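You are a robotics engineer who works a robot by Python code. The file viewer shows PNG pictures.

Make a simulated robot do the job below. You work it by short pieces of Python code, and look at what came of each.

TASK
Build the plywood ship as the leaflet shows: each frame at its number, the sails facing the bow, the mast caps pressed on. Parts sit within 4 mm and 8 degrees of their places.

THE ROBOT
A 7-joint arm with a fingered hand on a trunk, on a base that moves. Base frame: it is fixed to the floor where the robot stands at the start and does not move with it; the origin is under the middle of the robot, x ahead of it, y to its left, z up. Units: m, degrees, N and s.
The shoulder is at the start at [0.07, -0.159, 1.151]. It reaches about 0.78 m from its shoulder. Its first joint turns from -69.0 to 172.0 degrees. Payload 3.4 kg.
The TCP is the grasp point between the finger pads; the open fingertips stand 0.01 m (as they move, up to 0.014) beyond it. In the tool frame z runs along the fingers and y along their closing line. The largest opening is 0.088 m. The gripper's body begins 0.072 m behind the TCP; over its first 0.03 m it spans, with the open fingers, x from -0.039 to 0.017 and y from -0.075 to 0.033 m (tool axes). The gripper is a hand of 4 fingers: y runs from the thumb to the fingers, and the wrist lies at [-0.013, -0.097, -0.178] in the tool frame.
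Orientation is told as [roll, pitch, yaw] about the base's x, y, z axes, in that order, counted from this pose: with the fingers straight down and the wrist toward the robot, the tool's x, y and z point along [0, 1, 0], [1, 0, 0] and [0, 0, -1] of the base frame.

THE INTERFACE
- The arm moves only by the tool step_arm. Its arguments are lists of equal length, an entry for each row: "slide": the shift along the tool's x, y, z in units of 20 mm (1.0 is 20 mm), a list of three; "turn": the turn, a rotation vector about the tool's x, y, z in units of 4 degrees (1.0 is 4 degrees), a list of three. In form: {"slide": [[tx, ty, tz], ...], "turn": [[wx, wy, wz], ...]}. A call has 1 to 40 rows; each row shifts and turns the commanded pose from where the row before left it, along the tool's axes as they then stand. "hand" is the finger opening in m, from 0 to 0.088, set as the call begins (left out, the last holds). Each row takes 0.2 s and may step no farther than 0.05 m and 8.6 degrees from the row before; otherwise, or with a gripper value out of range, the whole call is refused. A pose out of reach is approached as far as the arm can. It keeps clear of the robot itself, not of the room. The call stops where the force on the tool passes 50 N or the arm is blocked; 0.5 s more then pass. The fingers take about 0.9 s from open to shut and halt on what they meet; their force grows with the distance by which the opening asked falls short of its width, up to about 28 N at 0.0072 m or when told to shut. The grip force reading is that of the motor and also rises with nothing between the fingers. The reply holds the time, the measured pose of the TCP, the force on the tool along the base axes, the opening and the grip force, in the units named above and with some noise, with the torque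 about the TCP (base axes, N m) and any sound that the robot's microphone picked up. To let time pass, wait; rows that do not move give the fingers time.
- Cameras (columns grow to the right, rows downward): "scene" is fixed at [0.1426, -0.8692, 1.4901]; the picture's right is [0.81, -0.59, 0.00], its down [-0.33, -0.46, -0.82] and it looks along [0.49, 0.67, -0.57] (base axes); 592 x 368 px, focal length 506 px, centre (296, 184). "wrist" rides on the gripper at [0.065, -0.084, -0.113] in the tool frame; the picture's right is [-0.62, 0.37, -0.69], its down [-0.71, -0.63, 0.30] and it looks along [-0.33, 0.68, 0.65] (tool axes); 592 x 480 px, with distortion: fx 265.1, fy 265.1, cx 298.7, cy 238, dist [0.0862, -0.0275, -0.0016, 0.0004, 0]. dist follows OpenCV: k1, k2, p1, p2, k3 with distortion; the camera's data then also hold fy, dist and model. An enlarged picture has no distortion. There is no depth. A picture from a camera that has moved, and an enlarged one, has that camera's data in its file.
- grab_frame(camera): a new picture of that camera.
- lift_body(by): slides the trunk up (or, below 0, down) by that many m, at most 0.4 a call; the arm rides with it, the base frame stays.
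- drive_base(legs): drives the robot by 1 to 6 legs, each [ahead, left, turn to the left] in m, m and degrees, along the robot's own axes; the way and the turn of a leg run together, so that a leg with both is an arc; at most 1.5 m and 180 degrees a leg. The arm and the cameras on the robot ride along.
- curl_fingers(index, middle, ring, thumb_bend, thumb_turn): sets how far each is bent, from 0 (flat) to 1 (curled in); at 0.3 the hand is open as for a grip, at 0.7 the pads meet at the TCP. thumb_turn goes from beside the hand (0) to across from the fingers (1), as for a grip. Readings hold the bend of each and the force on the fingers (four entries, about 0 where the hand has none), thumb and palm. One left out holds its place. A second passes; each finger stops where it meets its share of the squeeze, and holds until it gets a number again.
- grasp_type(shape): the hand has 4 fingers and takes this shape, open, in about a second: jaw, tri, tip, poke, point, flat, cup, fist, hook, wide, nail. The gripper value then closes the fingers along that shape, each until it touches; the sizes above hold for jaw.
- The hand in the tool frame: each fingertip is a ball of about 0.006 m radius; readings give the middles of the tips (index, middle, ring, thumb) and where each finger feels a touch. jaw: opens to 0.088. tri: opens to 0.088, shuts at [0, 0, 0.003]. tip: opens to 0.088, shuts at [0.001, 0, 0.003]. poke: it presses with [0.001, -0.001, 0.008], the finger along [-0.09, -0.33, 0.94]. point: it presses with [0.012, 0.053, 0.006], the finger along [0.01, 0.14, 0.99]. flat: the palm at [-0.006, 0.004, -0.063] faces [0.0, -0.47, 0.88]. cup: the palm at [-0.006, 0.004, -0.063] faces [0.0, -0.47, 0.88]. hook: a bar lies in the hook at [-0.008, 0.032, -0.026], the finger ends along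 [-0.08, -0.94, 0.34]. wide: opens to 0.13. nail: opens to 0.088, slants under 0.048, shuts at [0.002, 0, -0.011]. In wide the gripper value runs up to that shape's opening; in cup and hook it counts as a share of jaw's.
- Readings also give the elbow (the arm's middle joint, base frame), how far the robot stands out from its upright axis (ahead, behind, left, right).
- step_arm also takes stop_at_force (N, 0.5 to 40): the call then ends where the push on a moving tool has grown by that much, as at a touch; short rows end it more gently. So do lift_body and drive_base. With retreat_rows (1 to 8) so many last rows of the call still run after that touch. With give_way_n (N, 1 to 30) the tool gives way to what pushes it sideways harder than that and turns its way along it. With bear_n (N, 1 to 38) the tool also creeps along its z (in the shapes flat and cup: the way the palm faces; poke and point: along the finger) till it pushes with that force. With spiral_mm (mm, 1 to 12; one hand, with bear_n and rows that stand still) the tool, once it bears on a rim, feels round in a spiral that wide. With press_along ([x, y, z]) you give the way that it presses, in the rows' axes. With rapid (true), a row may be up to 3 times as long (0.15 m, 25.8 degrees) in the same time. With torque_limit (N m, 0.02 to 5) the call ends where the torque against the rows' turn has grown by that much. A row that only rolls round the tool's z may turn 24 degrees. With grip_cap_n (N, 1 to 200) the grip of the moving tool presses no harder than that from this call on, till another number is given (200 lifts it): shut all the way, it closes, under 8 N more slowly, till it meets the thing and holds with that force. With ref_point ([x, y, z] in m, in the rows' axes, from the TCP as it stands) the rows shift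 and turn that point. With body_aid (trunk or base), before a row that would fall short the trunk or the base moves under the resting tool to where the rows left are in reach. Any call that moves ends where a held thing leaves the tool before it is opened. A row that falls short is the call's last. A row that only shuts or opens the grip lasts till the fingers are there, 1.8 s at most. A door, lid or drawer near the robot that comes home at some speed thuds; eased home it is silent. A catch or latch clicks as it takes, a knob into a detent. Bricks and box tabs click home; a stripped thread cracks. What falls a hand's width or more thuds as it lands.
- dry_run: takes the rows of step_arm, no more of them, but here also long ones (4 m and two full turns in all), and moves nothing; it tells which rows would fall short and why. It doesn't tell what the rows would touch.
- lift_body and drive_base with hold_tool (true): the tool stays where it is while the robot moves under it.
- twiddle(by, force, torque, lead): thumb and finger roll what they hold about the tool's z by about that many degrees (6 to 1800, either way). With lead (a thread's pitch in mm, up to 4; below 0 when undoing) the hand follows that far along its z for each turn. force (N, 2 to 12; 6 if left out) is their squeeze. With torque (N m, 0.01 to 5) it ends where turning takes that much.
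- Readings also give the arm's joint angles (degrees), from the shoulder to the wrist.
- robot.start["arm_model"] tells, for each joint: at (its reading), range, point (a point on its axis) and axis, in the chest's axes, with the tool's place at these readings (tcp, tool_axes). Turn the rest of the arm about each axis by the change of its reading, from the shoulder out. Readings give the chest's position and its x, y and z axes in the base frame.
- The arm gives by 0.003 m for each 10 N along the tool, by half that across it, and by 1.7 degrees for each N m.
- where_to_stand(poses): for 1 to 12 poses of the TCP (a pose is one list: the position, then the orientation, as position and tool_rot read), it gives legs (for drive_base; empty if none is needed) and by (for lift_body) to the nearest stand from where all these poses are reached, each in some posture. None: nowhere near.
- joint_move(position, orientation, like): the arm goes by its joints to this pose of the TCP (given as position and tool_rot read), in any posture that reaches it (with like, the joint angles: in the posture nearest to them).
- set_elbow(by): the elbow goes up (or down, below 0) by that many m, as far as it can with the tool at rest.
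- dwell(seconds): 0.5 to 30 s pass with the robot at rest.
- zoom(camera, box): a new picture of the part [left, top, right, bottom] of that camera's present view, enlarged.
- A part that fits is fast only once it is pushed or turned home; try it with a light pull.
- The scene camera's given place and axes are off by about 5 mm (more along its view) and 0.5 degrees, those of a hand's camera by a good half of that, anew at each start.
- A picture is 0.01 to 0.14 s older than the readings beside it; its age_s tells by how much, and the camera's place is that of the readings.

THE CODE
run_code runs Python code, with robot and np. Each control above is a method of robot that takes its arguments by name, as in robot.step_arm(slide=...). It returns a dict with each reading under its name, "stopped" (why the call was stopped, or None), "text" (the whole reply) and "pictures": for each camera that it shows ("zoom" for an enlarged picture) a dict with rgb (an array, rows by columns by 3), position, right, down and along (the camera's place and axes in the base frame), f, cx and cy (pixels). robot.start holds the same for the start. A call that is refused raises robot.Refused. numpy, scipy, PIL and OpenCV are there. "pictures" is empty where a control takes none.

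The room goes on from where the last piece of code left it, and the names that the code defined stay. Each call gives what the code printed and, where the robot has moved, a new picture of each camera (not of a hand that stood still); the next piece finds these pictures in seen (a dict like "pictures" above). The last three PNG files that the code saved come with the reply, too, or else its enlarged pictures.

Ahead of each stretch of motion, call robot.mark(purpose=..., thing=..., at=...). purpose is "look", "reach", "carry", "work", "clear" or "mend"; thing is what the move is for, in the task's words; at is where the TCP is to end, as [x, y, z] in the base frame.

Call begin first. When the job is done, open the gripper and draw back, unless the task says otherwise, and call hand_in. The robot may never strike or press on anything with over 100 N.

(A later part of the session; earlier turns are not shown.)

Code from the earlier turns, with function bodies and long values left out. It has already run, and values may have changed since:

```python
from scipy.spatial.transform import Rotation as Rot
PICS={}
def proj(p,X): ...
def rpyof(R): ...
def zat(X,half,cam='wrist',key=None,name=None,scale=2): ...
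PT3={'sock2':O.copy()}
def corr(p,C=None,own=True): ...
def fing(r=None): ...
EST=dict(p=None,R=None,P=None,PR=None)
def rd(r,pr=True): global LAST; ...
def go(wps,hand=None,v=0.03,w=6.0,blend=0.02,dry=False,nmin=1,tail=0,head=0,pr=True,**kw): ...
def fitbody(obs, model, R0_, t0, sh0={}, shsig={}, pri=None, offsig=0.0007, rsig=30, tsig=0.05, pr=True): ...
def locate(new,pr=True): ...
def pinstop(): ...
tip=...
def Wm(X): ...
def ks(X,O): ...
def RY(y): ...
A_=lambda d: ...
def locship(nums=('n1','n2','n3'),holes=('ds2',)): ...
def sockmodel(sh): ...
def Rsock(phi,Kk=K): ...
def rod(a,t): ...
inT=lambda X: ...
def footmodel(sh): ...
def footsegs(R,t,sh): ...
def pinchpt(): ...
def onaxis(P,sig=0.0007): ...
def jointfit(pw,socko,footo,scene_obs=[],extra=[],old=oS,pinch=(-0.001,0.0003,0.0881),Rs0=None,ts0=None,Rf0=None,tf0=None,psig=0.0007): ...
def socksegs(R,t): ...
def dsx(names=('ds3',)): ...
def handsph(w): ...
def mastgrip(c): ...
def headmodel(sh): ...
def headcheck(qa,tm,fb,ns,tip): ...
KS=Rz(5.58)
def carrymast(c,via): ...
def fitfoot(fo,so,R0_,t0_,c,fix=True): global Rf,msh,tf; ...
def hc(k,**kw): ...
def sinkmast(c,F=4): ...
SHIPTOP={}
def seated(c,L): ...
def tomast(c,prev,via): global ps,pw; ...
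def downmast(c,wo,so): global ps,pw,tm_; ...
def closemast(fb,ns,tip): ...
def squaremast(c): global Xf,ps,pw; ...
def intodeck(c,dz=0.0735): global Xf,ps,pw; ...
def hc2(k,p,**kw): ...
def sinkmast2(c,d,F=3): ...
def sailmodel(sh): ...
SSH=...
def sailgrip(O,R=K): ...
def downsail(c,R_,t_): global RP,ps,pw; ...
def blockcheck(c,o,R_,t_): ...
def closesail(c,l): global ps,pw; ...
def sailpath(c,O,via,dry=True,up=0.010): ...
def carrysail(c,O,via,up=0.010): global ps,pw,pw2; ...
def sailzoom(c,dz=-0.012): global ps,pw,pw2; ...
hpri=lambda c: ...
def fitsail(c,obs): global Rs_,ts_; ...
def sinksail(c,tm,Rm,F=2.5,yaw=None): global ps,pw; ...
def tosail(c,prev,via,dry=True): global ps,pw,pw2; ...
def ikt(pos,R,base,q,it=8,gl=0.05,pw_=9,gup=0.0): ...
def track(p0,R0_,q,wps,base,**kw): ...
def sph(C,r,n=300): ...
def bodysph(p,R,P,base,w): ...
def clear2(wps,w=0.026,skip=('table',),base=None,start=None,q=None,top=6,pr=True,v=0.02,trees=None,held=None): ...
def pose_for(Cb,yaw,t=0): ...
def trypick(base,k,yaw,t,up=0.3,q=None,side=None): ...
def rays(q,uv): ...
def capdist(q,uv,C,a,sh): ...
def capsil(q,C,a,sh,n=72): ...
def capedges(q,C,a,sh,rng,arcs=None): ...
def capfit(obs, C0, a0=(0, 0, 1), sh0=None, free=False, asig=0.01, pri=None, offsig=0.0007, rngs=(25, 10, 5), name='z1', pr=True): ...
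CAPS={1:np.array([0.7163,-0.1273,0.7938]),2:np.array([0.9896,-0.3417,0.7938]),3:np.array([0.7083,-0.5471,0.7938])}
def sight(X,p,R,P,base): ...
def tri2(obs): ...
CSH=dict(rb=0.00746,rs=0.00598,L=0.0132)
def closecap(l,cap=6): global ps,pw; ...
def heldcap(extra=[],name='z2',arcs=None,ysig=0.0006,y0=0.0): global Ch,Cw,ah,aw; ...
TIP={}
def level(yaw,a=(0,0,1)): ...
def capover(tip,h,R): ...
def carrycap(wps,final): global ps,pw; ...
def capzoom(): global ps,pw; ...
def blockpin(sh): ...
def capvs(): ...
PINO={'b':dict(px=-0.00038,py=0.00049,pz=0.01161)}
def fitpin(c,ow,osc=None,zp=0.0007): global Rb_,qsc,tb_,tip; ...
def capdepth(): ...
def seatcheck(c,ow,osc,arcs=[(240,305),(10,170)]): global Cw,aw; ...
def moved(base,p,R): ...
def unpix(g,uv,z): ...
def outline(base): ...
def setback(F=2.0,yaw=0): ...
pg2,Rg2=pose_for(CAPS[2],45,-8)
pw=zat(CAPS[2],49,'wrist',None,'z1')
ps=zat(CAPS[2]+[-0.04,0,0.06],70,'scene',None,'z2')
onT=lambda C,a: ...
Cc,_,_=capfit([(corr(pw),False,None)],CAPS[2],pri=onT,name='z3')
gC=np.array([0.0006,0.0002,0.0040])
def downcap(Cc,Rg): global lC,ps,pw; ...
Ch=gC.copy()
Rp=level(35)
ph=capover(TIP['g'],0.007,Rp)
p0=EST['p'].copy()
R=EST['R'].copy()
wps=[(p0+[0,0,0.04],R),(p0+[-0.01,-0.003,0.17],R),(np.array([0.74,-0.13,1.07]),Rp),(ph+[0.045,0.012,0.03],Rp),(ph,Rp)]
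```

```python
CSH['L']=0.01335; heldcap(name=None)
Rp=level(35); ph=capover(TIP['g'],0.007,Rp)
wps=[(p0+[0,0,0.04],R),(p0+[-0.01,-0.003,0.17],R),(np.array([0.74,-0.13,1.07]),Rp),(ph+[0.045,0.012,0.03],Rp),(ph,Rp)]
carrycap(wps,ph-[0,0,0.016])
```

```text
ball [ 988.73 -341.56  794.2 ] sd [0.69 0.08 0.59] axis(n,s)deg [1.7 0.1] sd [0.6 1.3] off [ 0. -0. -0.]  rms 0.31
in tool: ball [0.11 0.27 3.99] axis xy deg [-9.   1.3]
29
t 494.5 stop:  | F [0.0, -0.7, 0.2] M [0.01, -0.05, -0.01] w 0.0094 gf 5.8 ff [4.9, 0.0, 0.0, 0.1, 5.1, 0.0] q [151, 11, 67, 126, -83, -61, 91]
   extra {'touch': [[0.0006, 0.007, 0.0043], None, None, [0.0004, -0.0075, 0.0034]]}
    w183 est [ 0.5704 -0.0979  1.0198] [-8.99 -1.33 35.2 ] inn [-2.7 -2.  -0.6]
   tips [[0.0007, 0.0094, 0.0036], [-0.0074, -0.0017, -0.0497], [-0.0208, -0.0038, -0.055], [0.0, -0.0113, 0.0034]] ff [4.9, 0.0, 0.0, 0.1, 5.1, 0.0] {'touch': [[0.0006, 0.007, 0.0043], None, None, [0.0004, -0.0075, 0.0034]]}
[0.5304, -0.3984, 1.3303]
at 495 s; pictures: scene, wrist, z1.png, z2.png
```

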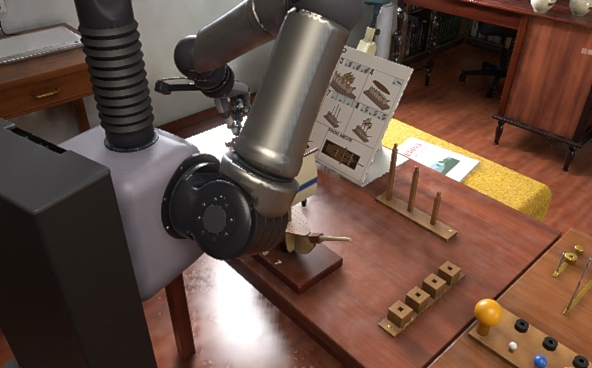

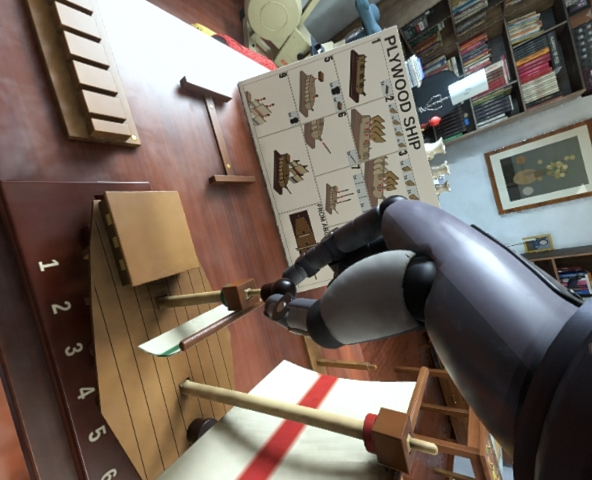

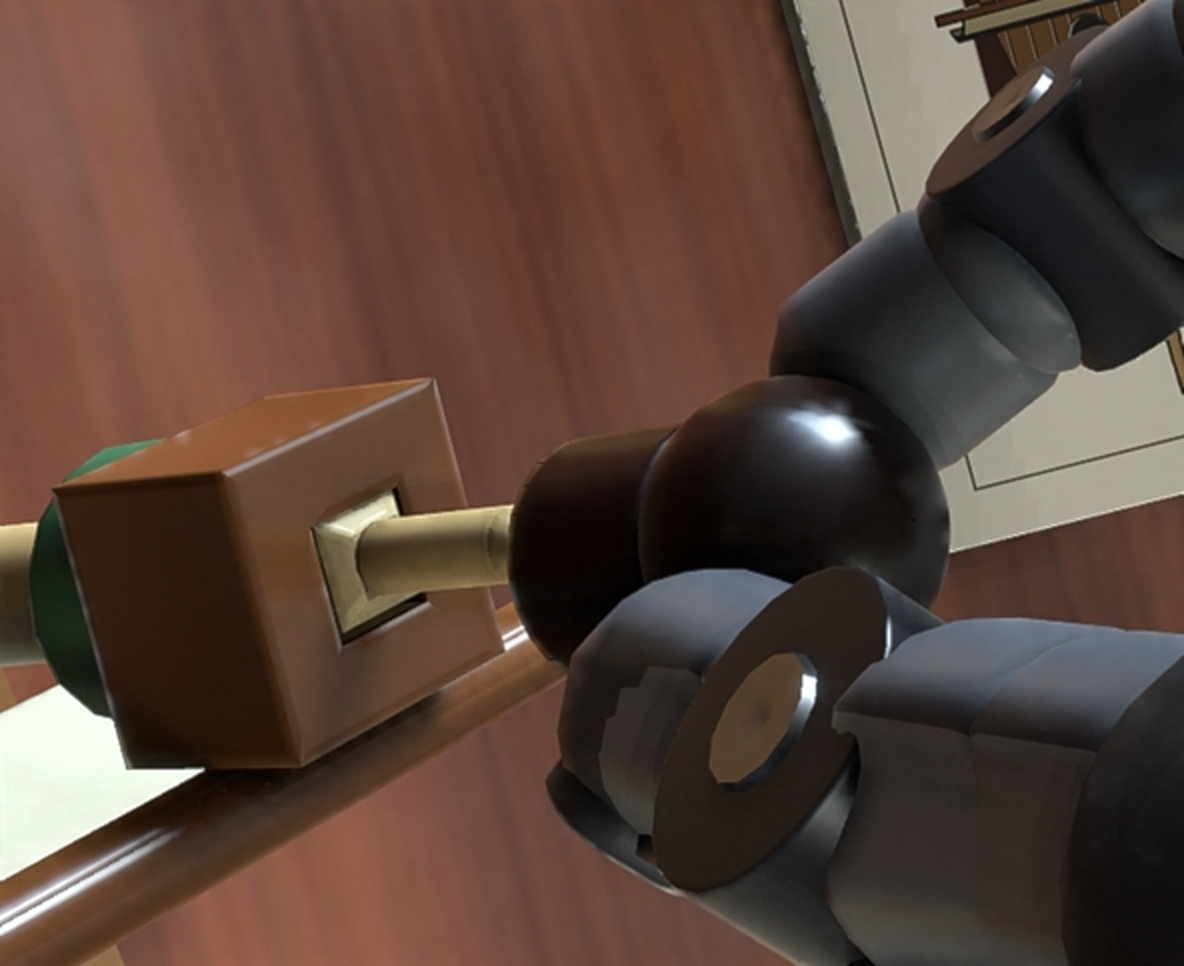

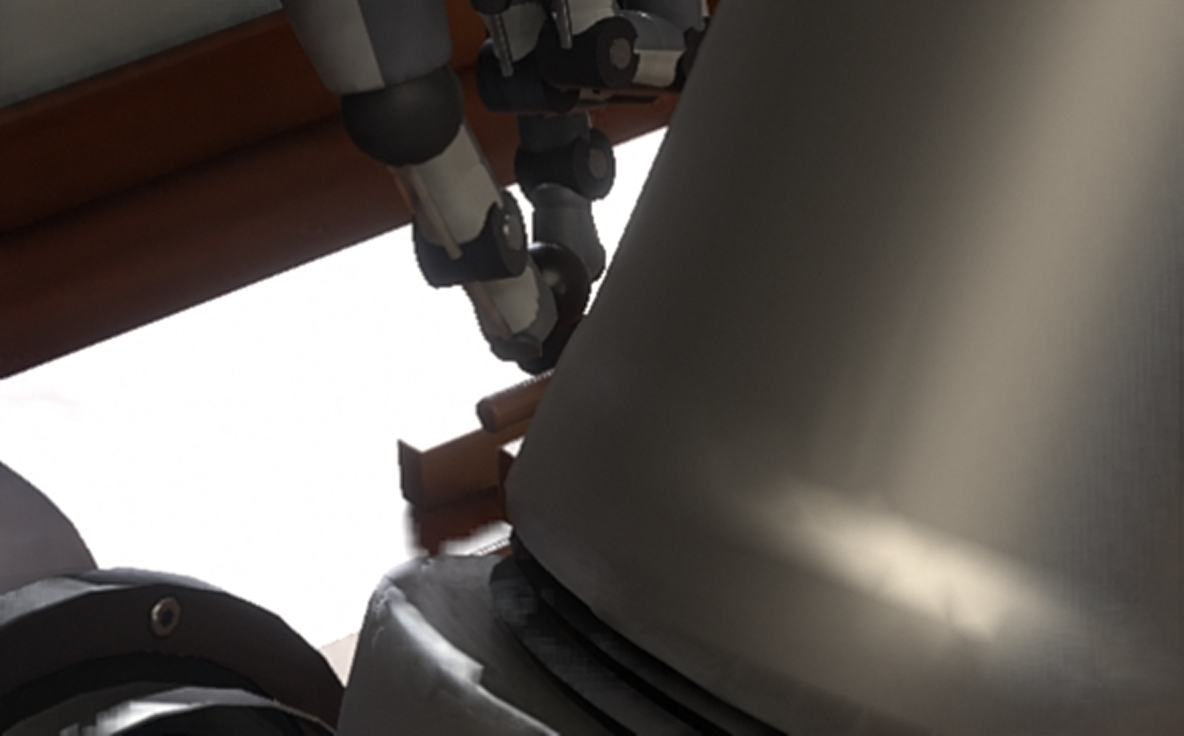

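```python
R_,t_,sh_=fitbody([(corr(PICS['w157_g']),False,A_(dict(Tfs=(615,335),Tns=(376,525),Tnb=(634,745),Tfb=(854,548),Bns=(298,601),Bnb=(551,805),tip=(703,461))))],blockpin,KS,SHIPTOP['g']-[0,0,0.012],dict(SSH['g'],px=0,py=0.0003,pz=0.0119),dict(a=0.00002,px=0.0004,py=0.0004,pz=0.0001),pri=lambda R,t,sh:[(t[2]-0.984)/0.0005])
PINO['g']={k:sh_[k] for k in('px','py','pz')}
pa=zat(TIP['r']-[0,0,0.008],60,'wrist',None,'z1'); pb=zat(PT3['kds1'],49,'wrist',None,'z2'); pc=zat(PT3['kds2'],49,'wrist',None,'z3')
```

```text
fit t [572.22 -97.23 983.93] sd [0.2  0.07 0.45] drot [1.01 0.32 1.43] sd [0.51 0.51 0.35] off [-0. -0. -0.] {'a': np.float64(7.96), 'px': np.float64(0.19), 'py': np.float64(0.37), 'pz': np.float64(11.91)} rms 0.38 max 0.7
at 495 s; pictures: z1.png, z2.png, z3.png
```

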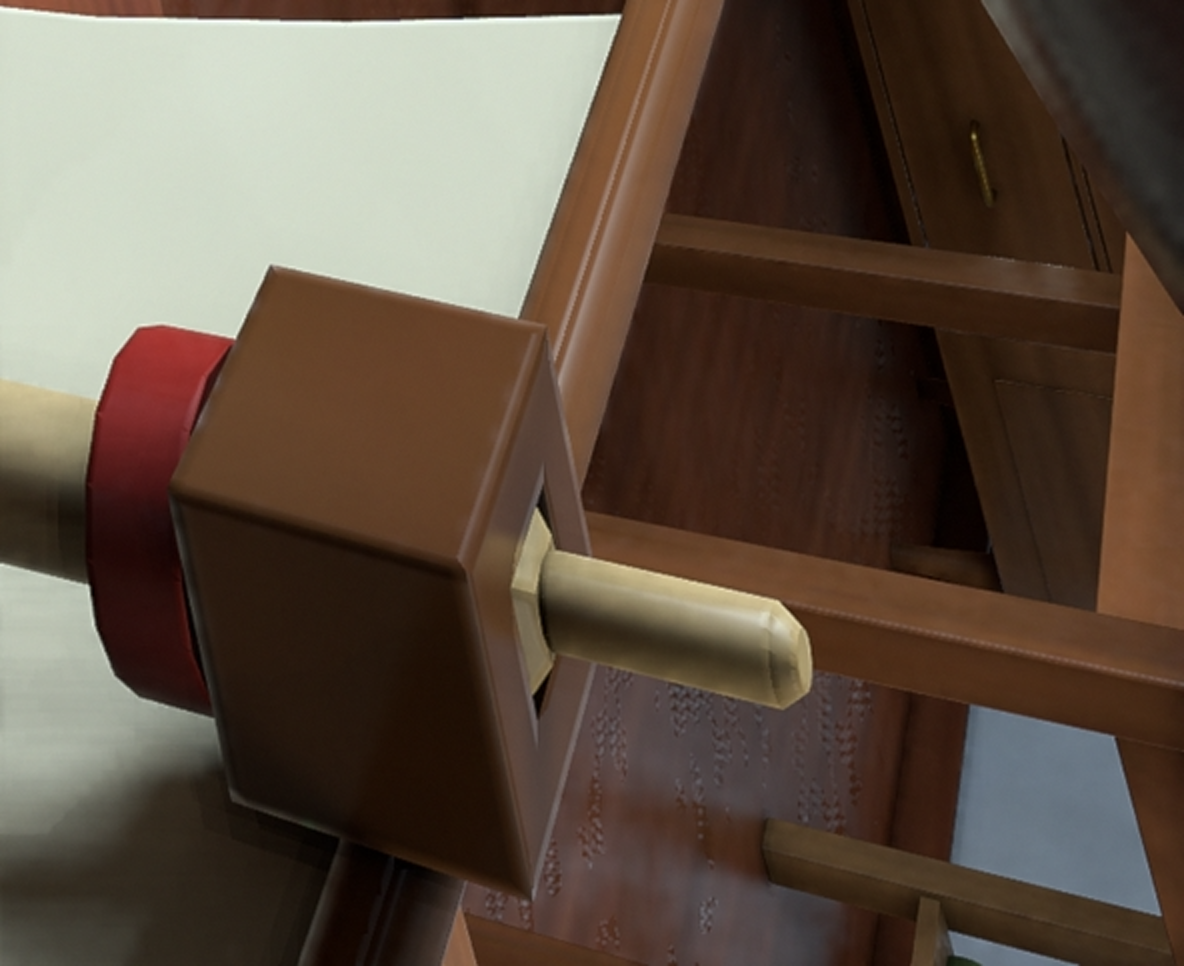

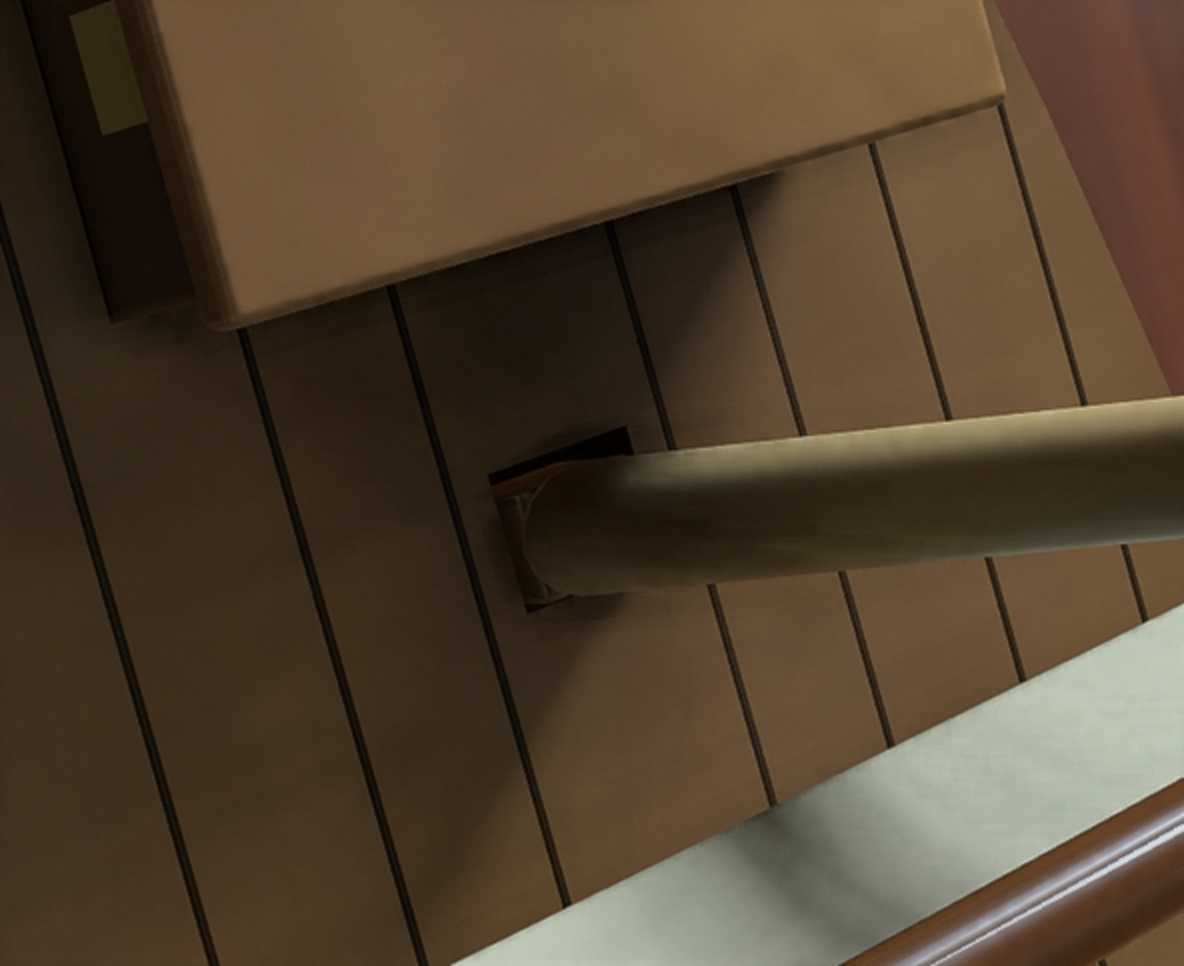

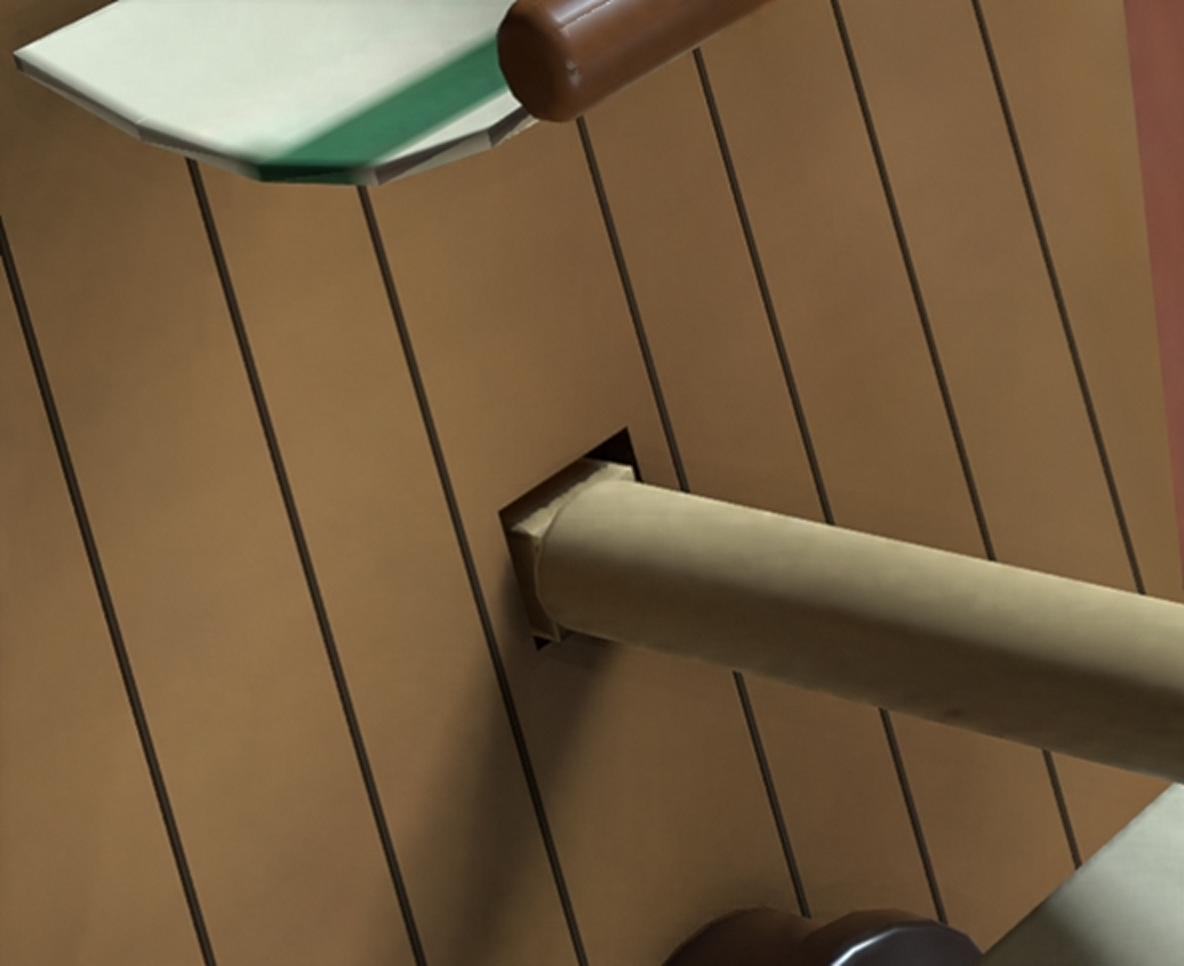

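```python
PT3['rtip']=TIP['r'].copy()
locate([('rtip',pa,np.array([803.,658]))]+hc2('ds1',pb,ns=(488,475),fs=(626,426),nb=(527,614))+hc2('ds2',pc,ns=(498,512),fs=(627,426),nb=(537,651)))
def fitpin(c,ow,osc=None,zp=0.0005):
    global Rb_,tb_,tip,qsc
    qa=corr(pw); obs=[(qa,False,A_(ow))]+([(corr(ps),True,A_(osc))] if osc else [])
    known=c in PINO and 'tip' not in ow; sh0=dict(SSH[c],**PINO.get(c,dict(px=0,py=0.0005,pz=0.0116))); k=0.1 if known else 1
    Rb_,tb_,sh=fitbody(obs,blockpin,KS@Rot.from_rotvec({'g':[0.018,0.005,0.025]}.get(c,[0.058,0,0])).as_matrix(),TIP[c]-[0,0,0.012],sh0,dict(a=0.00002,L=0.00003,px=0.0003*k,py=0.0003*k,pz=0.00015*k),offsig=0.001,rsig=1.5,pri=lambda R,t,sh:[((t+R@[sh['px'],sh['py'],sh['pz']])[2]-SHIPTOP[c][2])/zp])
    PINO[c]={k:sh[k] for k in('px','py','pz')}
    tip=tb_+Rb_@[sh['px'],sh['py'],sh['pz']]; print('tip',(tip*1000).round(2),'vs earlier',ks(tip,TIP[c]),'px',proj(qa,tip).round())
    if osc:
        qsc=dict(corr(ps)); d=rays(qsc,np.array(osc['tip'],float))[0]; o=tip-qsc['position']; qsc['position']=qsc['position']+(o-d*(o@d)); print('scene shift',((o-d*(o@d))*1000).round(2))
fitpin('g',dict(Tns=(223,474),Tfs=(434,378),Tfb=(505,650),Tnb=(300,766),Bns=(52,490),Bfs=(265,396),Bnb=(128,768),Hns=(310,528),Hfs=(400,486),Hnb=(341,645),Hfb=(430,600)))
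heldcap(name='z2',y0=0.0002); capvs()
```

```text
locate d [-0.89 -1.06 -0.14] rot [ 0.04  0.   -0.01] res [0.3 0.6 0.9 0.3 0.5 0.8 1.2]
fit t [571.91 -98.24 984.18] sd [0.35 0.07 0.4 ] drot [ 1.36  0.23 -0.28] sd [0.36 0.41 0.33] off [ 0.  0. -0.] {'a': np.float64(7.96), 'L': np.float64(13.7), 'px': np.float64(0.19), 'py': np.float64(0.37), 'pz': np.float64(11.91)} rms 0.56 max 1.5
tip [572.19 -98.34 996.09] vs earlier [-0.4 -1.3  0.2] px [530. 546.]
ball [ 569.84  -98.95 1015.9 ] sd [0.69 0.1  0.56] axis(n,s)deg [-0.4  0.9] sd [0.6 1.4] off [ 0.  0. -0.]  rms 0.27
in tool: ball [0.38 0.2  3.78] axis xy deg [-7.9  1.5]
mouth vs tip (n,s,z) [-2.3 -0.6  6.5] tilt [-0.4  0.9]
at 495 s; pictures: z2.png
```

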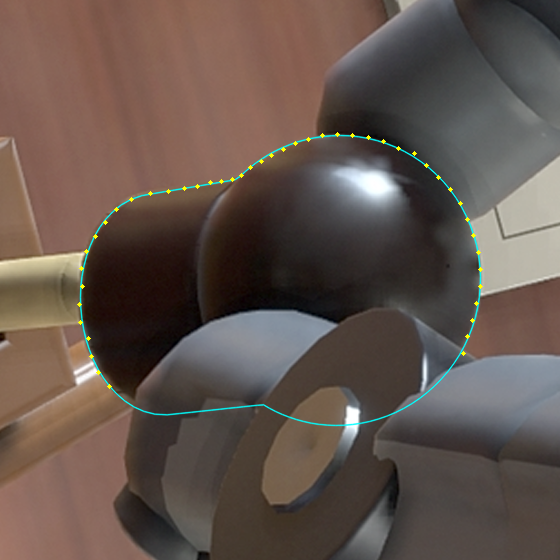

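```python
d=KS@[0.0012,-0.0002,-0.0044]; go([(EST['p']+d,None)],v=0.0016,tail=1); fing(); pinstop()
def capzoom2():
    global pw,pa,pc
    pw=zat(Wm(Ch)-[0,0,0.014],49,'wrist',None,'z1'); pa=zat(TIP['r']-[0,0,0.008],60,'wrist',None,'z2')
capzoom2()
```

```text
t 496.1 stop:  | F [-0.4, 0.1, 0.0] M [-0.01, 0.04, -0.03] w 0.0094 gf 5.8 ff [4.9, 0.1, 0.2, 0.0, 5.2, 0.0] q [151, 11, 67, 126, -84, -60, 91]
   extra {'touch': [[-0.0002, 0.0072, 0.0041], None, None, [0.0001, -0.0076, 0.0029]]}
    w184 est [ 0.5708 -0.099   1.0154] [-8.97 -1.35 35.2 ] inn [ 1.1 -0.1  0.6]
   tips [[0.0007, 0.0094, 0.0036], [-0.0074, -0.0017, -0.0497], [-0.0208, -0.0038, -0.055], [0.0, -0.0113, 0.0034]] ff [4.9, 0.1, 0.2, 0.0, 5.2, 0.0] {'touch': [[-0.0002, 0.0072, 0.0041], None, None, [0.0001, -0.0076, 0.0029]]}
at 496 s; pictures: scene, wrist, z1.png, z2.png
```

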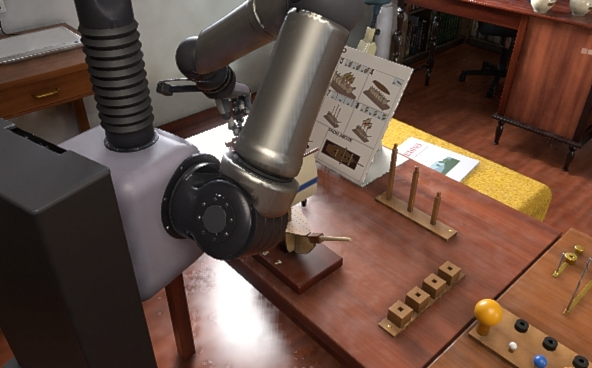

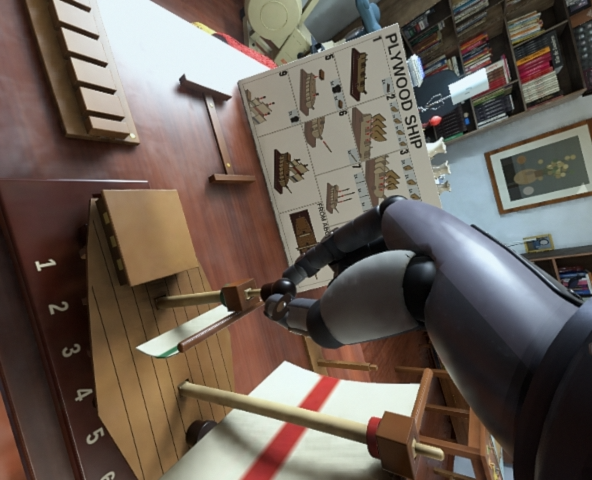

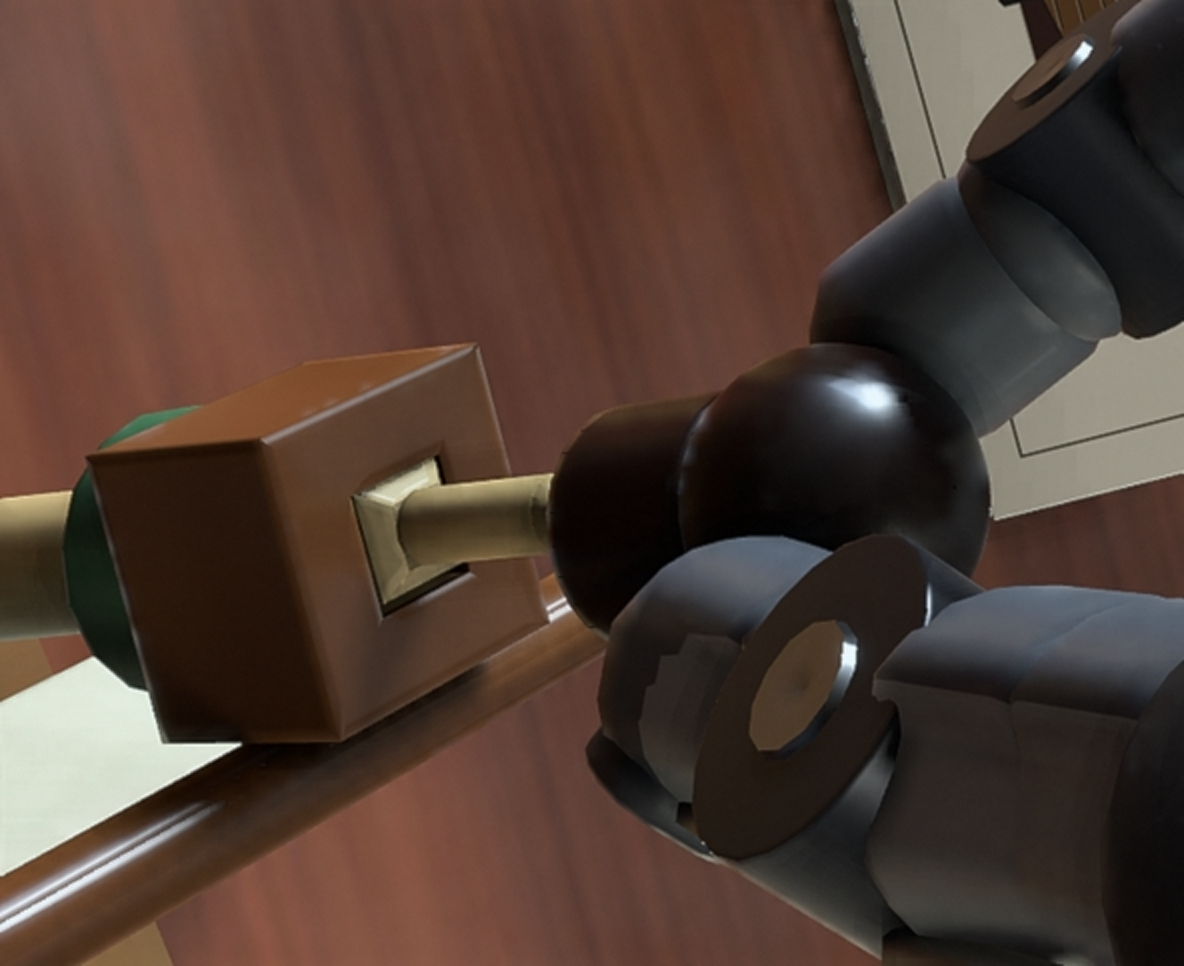

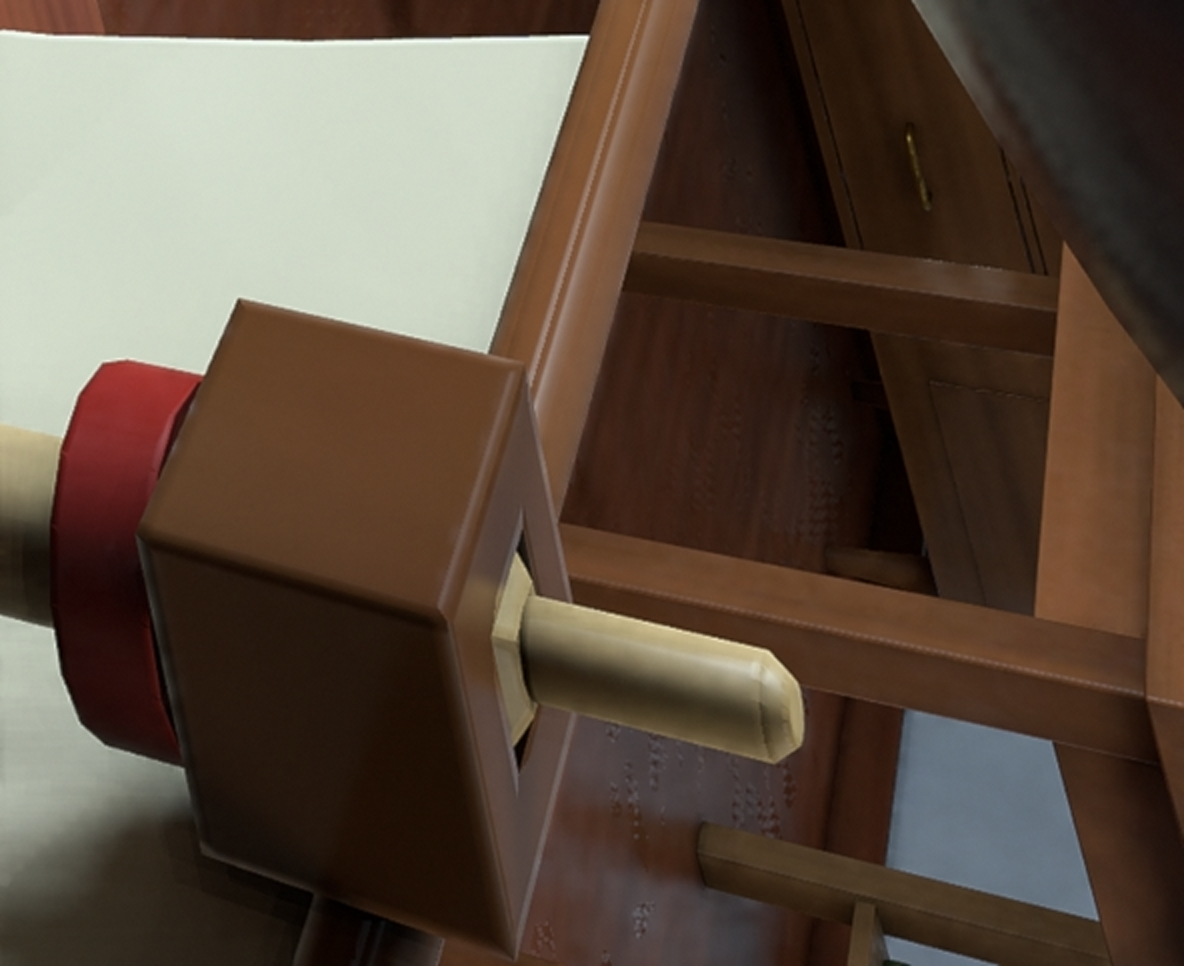

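```python
M_=sailmodel(SSH['g'])
for k in M_: PT3['gb'+k]=tb_+Rb_@M_[k]
tipg=tip.copy()
ow=dict(Tns=(263,442),Tfs=(477,343),Tfb=(550,623),Tnb=(340,740),Bns=(86,457),Bfs=(302,363),Bnb=(163,742))
locate([('rtip',pa,np.array([796.,711]))]+hc2('gb',pw,**{k:ow[k] for k in('Tns','Tfs','Tfb','Tnb','Bns')}))
heldcap(name=None,y0=0.0002); capvs()
```

```text
locate d [ 1.16 -0.13  1.38] rot [ 0.   -0.03 -0.  ] res [0.1 0.4 0.3 0.4 0.7 0.8]
ball [ 572.57  -99.21 1012.78] sd [0.68 0.1  0.55] axis(n,s)deg [-0.4  0.9] sd [0.6 1.5] off [0. 0. 0.]  rms 0.26
in tool: ball [0.27 0.35 3.98] axis xy deg [-8.   1.5]
mouth vs tip (n,s,z) [ 0.4 -1.1  3.3] tilt [-0.4  0.9]
at 496 s; pictures: none, as the robot has not moved
```

```python
d=KS@[-0.0005,0.0009,-0.0023]; go([(EST['p']+d,None)],v=0.0013,tail=1); fing(); pinstop(); capzoom2()
```

```text
t 497.1 stop:  | F [-0.9, -0.6, -0.1] M [0.0, 0.01, 0.01] w 0.0094 gf 5.6 ff [5.0, 0.0, 0.1, 0.1, 5.1, 0.1] q [150, 11, 66, 126, -84, -60, 92]
   extra {'touch': [[0.0, 0.0076, 0.0041], None, None, [0.0006, -0.0067, 0.0031]]}
    w185 est [ 0.5715 -0.0983  1.0143] [-8.98 -1.37 35.2 ] inn [ 1.   0.5 -1.3]
   tips [[0.0007, 0.0094, 0.0036], [-0.0074, -0.0017, -0.0497], [-0.0208, -0.0038, -0.055], [0.0, -0.0113, 0.0034]] ff [5.0, 0.0, 0.1, 0.1, 5.1, 0.1] {'touch': [[0.0, 0.0076, 0.0041], None, None, [0.0006, -0.0067, 0.0031]]}
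at 497 s; pictures: scene, wrist, z1.png, z2.png
```

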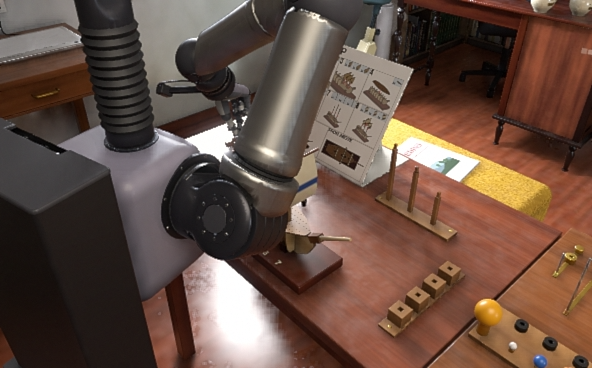

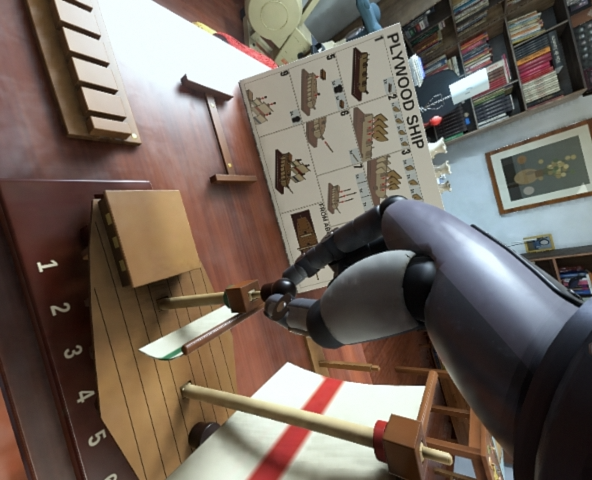

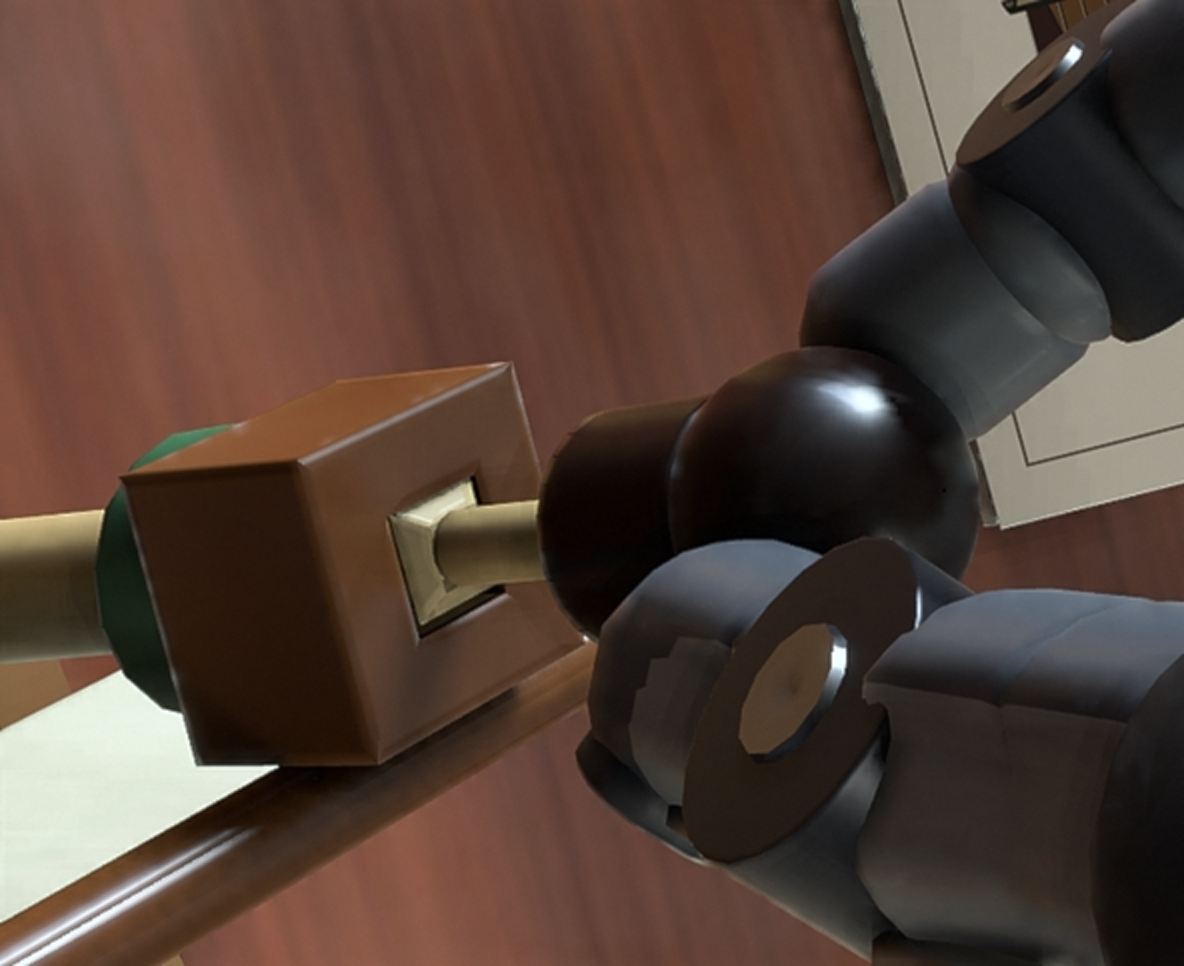

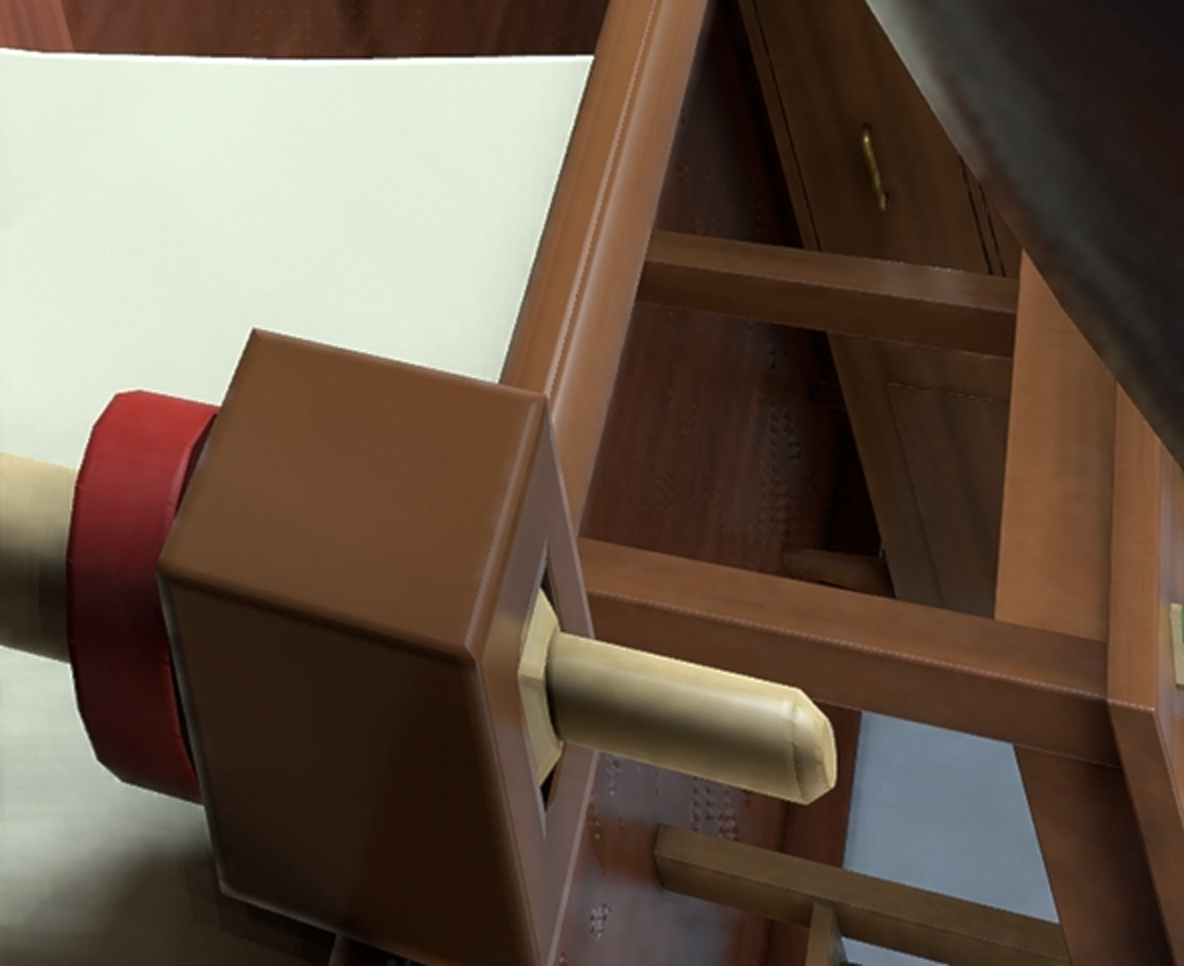

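```python
locate([('rtip',pa,np.array([828.,753]))]+hc2('gb',pw,Tns=(298,463),Tfs=(513,361),Tnb=(376,764),Bns=(119,478),Bnb=(196,765)))
heldcap(name=None,y0=0.0002); capvs()
```

```text
locate d [ 0.18  0.3  -0.3 ] rot [ 0.   -0.01  0.  ] res [0.1 0.4 1.1 0.5 0.3 0.6]
ball [ 572.33  -97.97 1009.99] sd [0.69 0.1  0.56] axis(n,s)deg [-1.3  1. ] sd [0.6 1.4] off [ 0. -0. -0.]  rms 0.27
in tool: ball [0.27 0.39 4.  ] axis xy deg [-7.5  0.8]
mouth vs tip (n,s,z) [0.5 0.1 0.6] tilt [-1.3  1. ]
at 497 s; pictures: none, as the robot has not moved
```

```python
p0=EST['p'].copy(); d=KS@[-0.0005,0.0,0]
robot.mark(purpose='work',thing='mast cap',at=(p0+d-[0,0,0.0095]).round(4).tolist())
r=go([(p0+d-[0,0,0.0003],None),(p0+d-[0,0,0.013],None)],v=0.0012,blend=0.0003,stop_at_force=2.5); fing(); pinstop(); capdepth(); capzoom2()
```

```text
t 500.1 stop: stopped in row 13: the force on the tool changed by as much as was asked; the commanded po | F [-0.3, 0.1, -0.4] M [0.02, 0.01, 0.01] w 0.0094 gf 6.3 ff [5.2, 0.1, 0.0, 0.0, 5.1, 0.1] q [150, 10, 66, 127, -85, -59, 94]
   extra {'touch': [[-0.0003, 0.007, 0.0044], None, None, [0.0007, -0.0069, 0.0025]], 'heard': 'snap'}
    w186 est [ 0.5713 -0.098   1.0039] [-8.99 -1.36 35.21] inn [0.5 0.2 0. ]
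   tips [[0.0007, 0.0094, 0.0036], [-0.0074, -0.0017, -0.0497], [-0.0208, -0.0038, -0.055], [0.0, -0.0113, 0.0034]] ff [5.2, 0.1, 0.0, 0.0, 5.1, 0.1] {'touch': [[-0.0003, 0.007, 0.0044], None, None, [0.0007, -0.0069, 0.0025]]}
mouth below tip 9.5
at 500 s; pictures: scene, wrist, z1.png, z2.png
```

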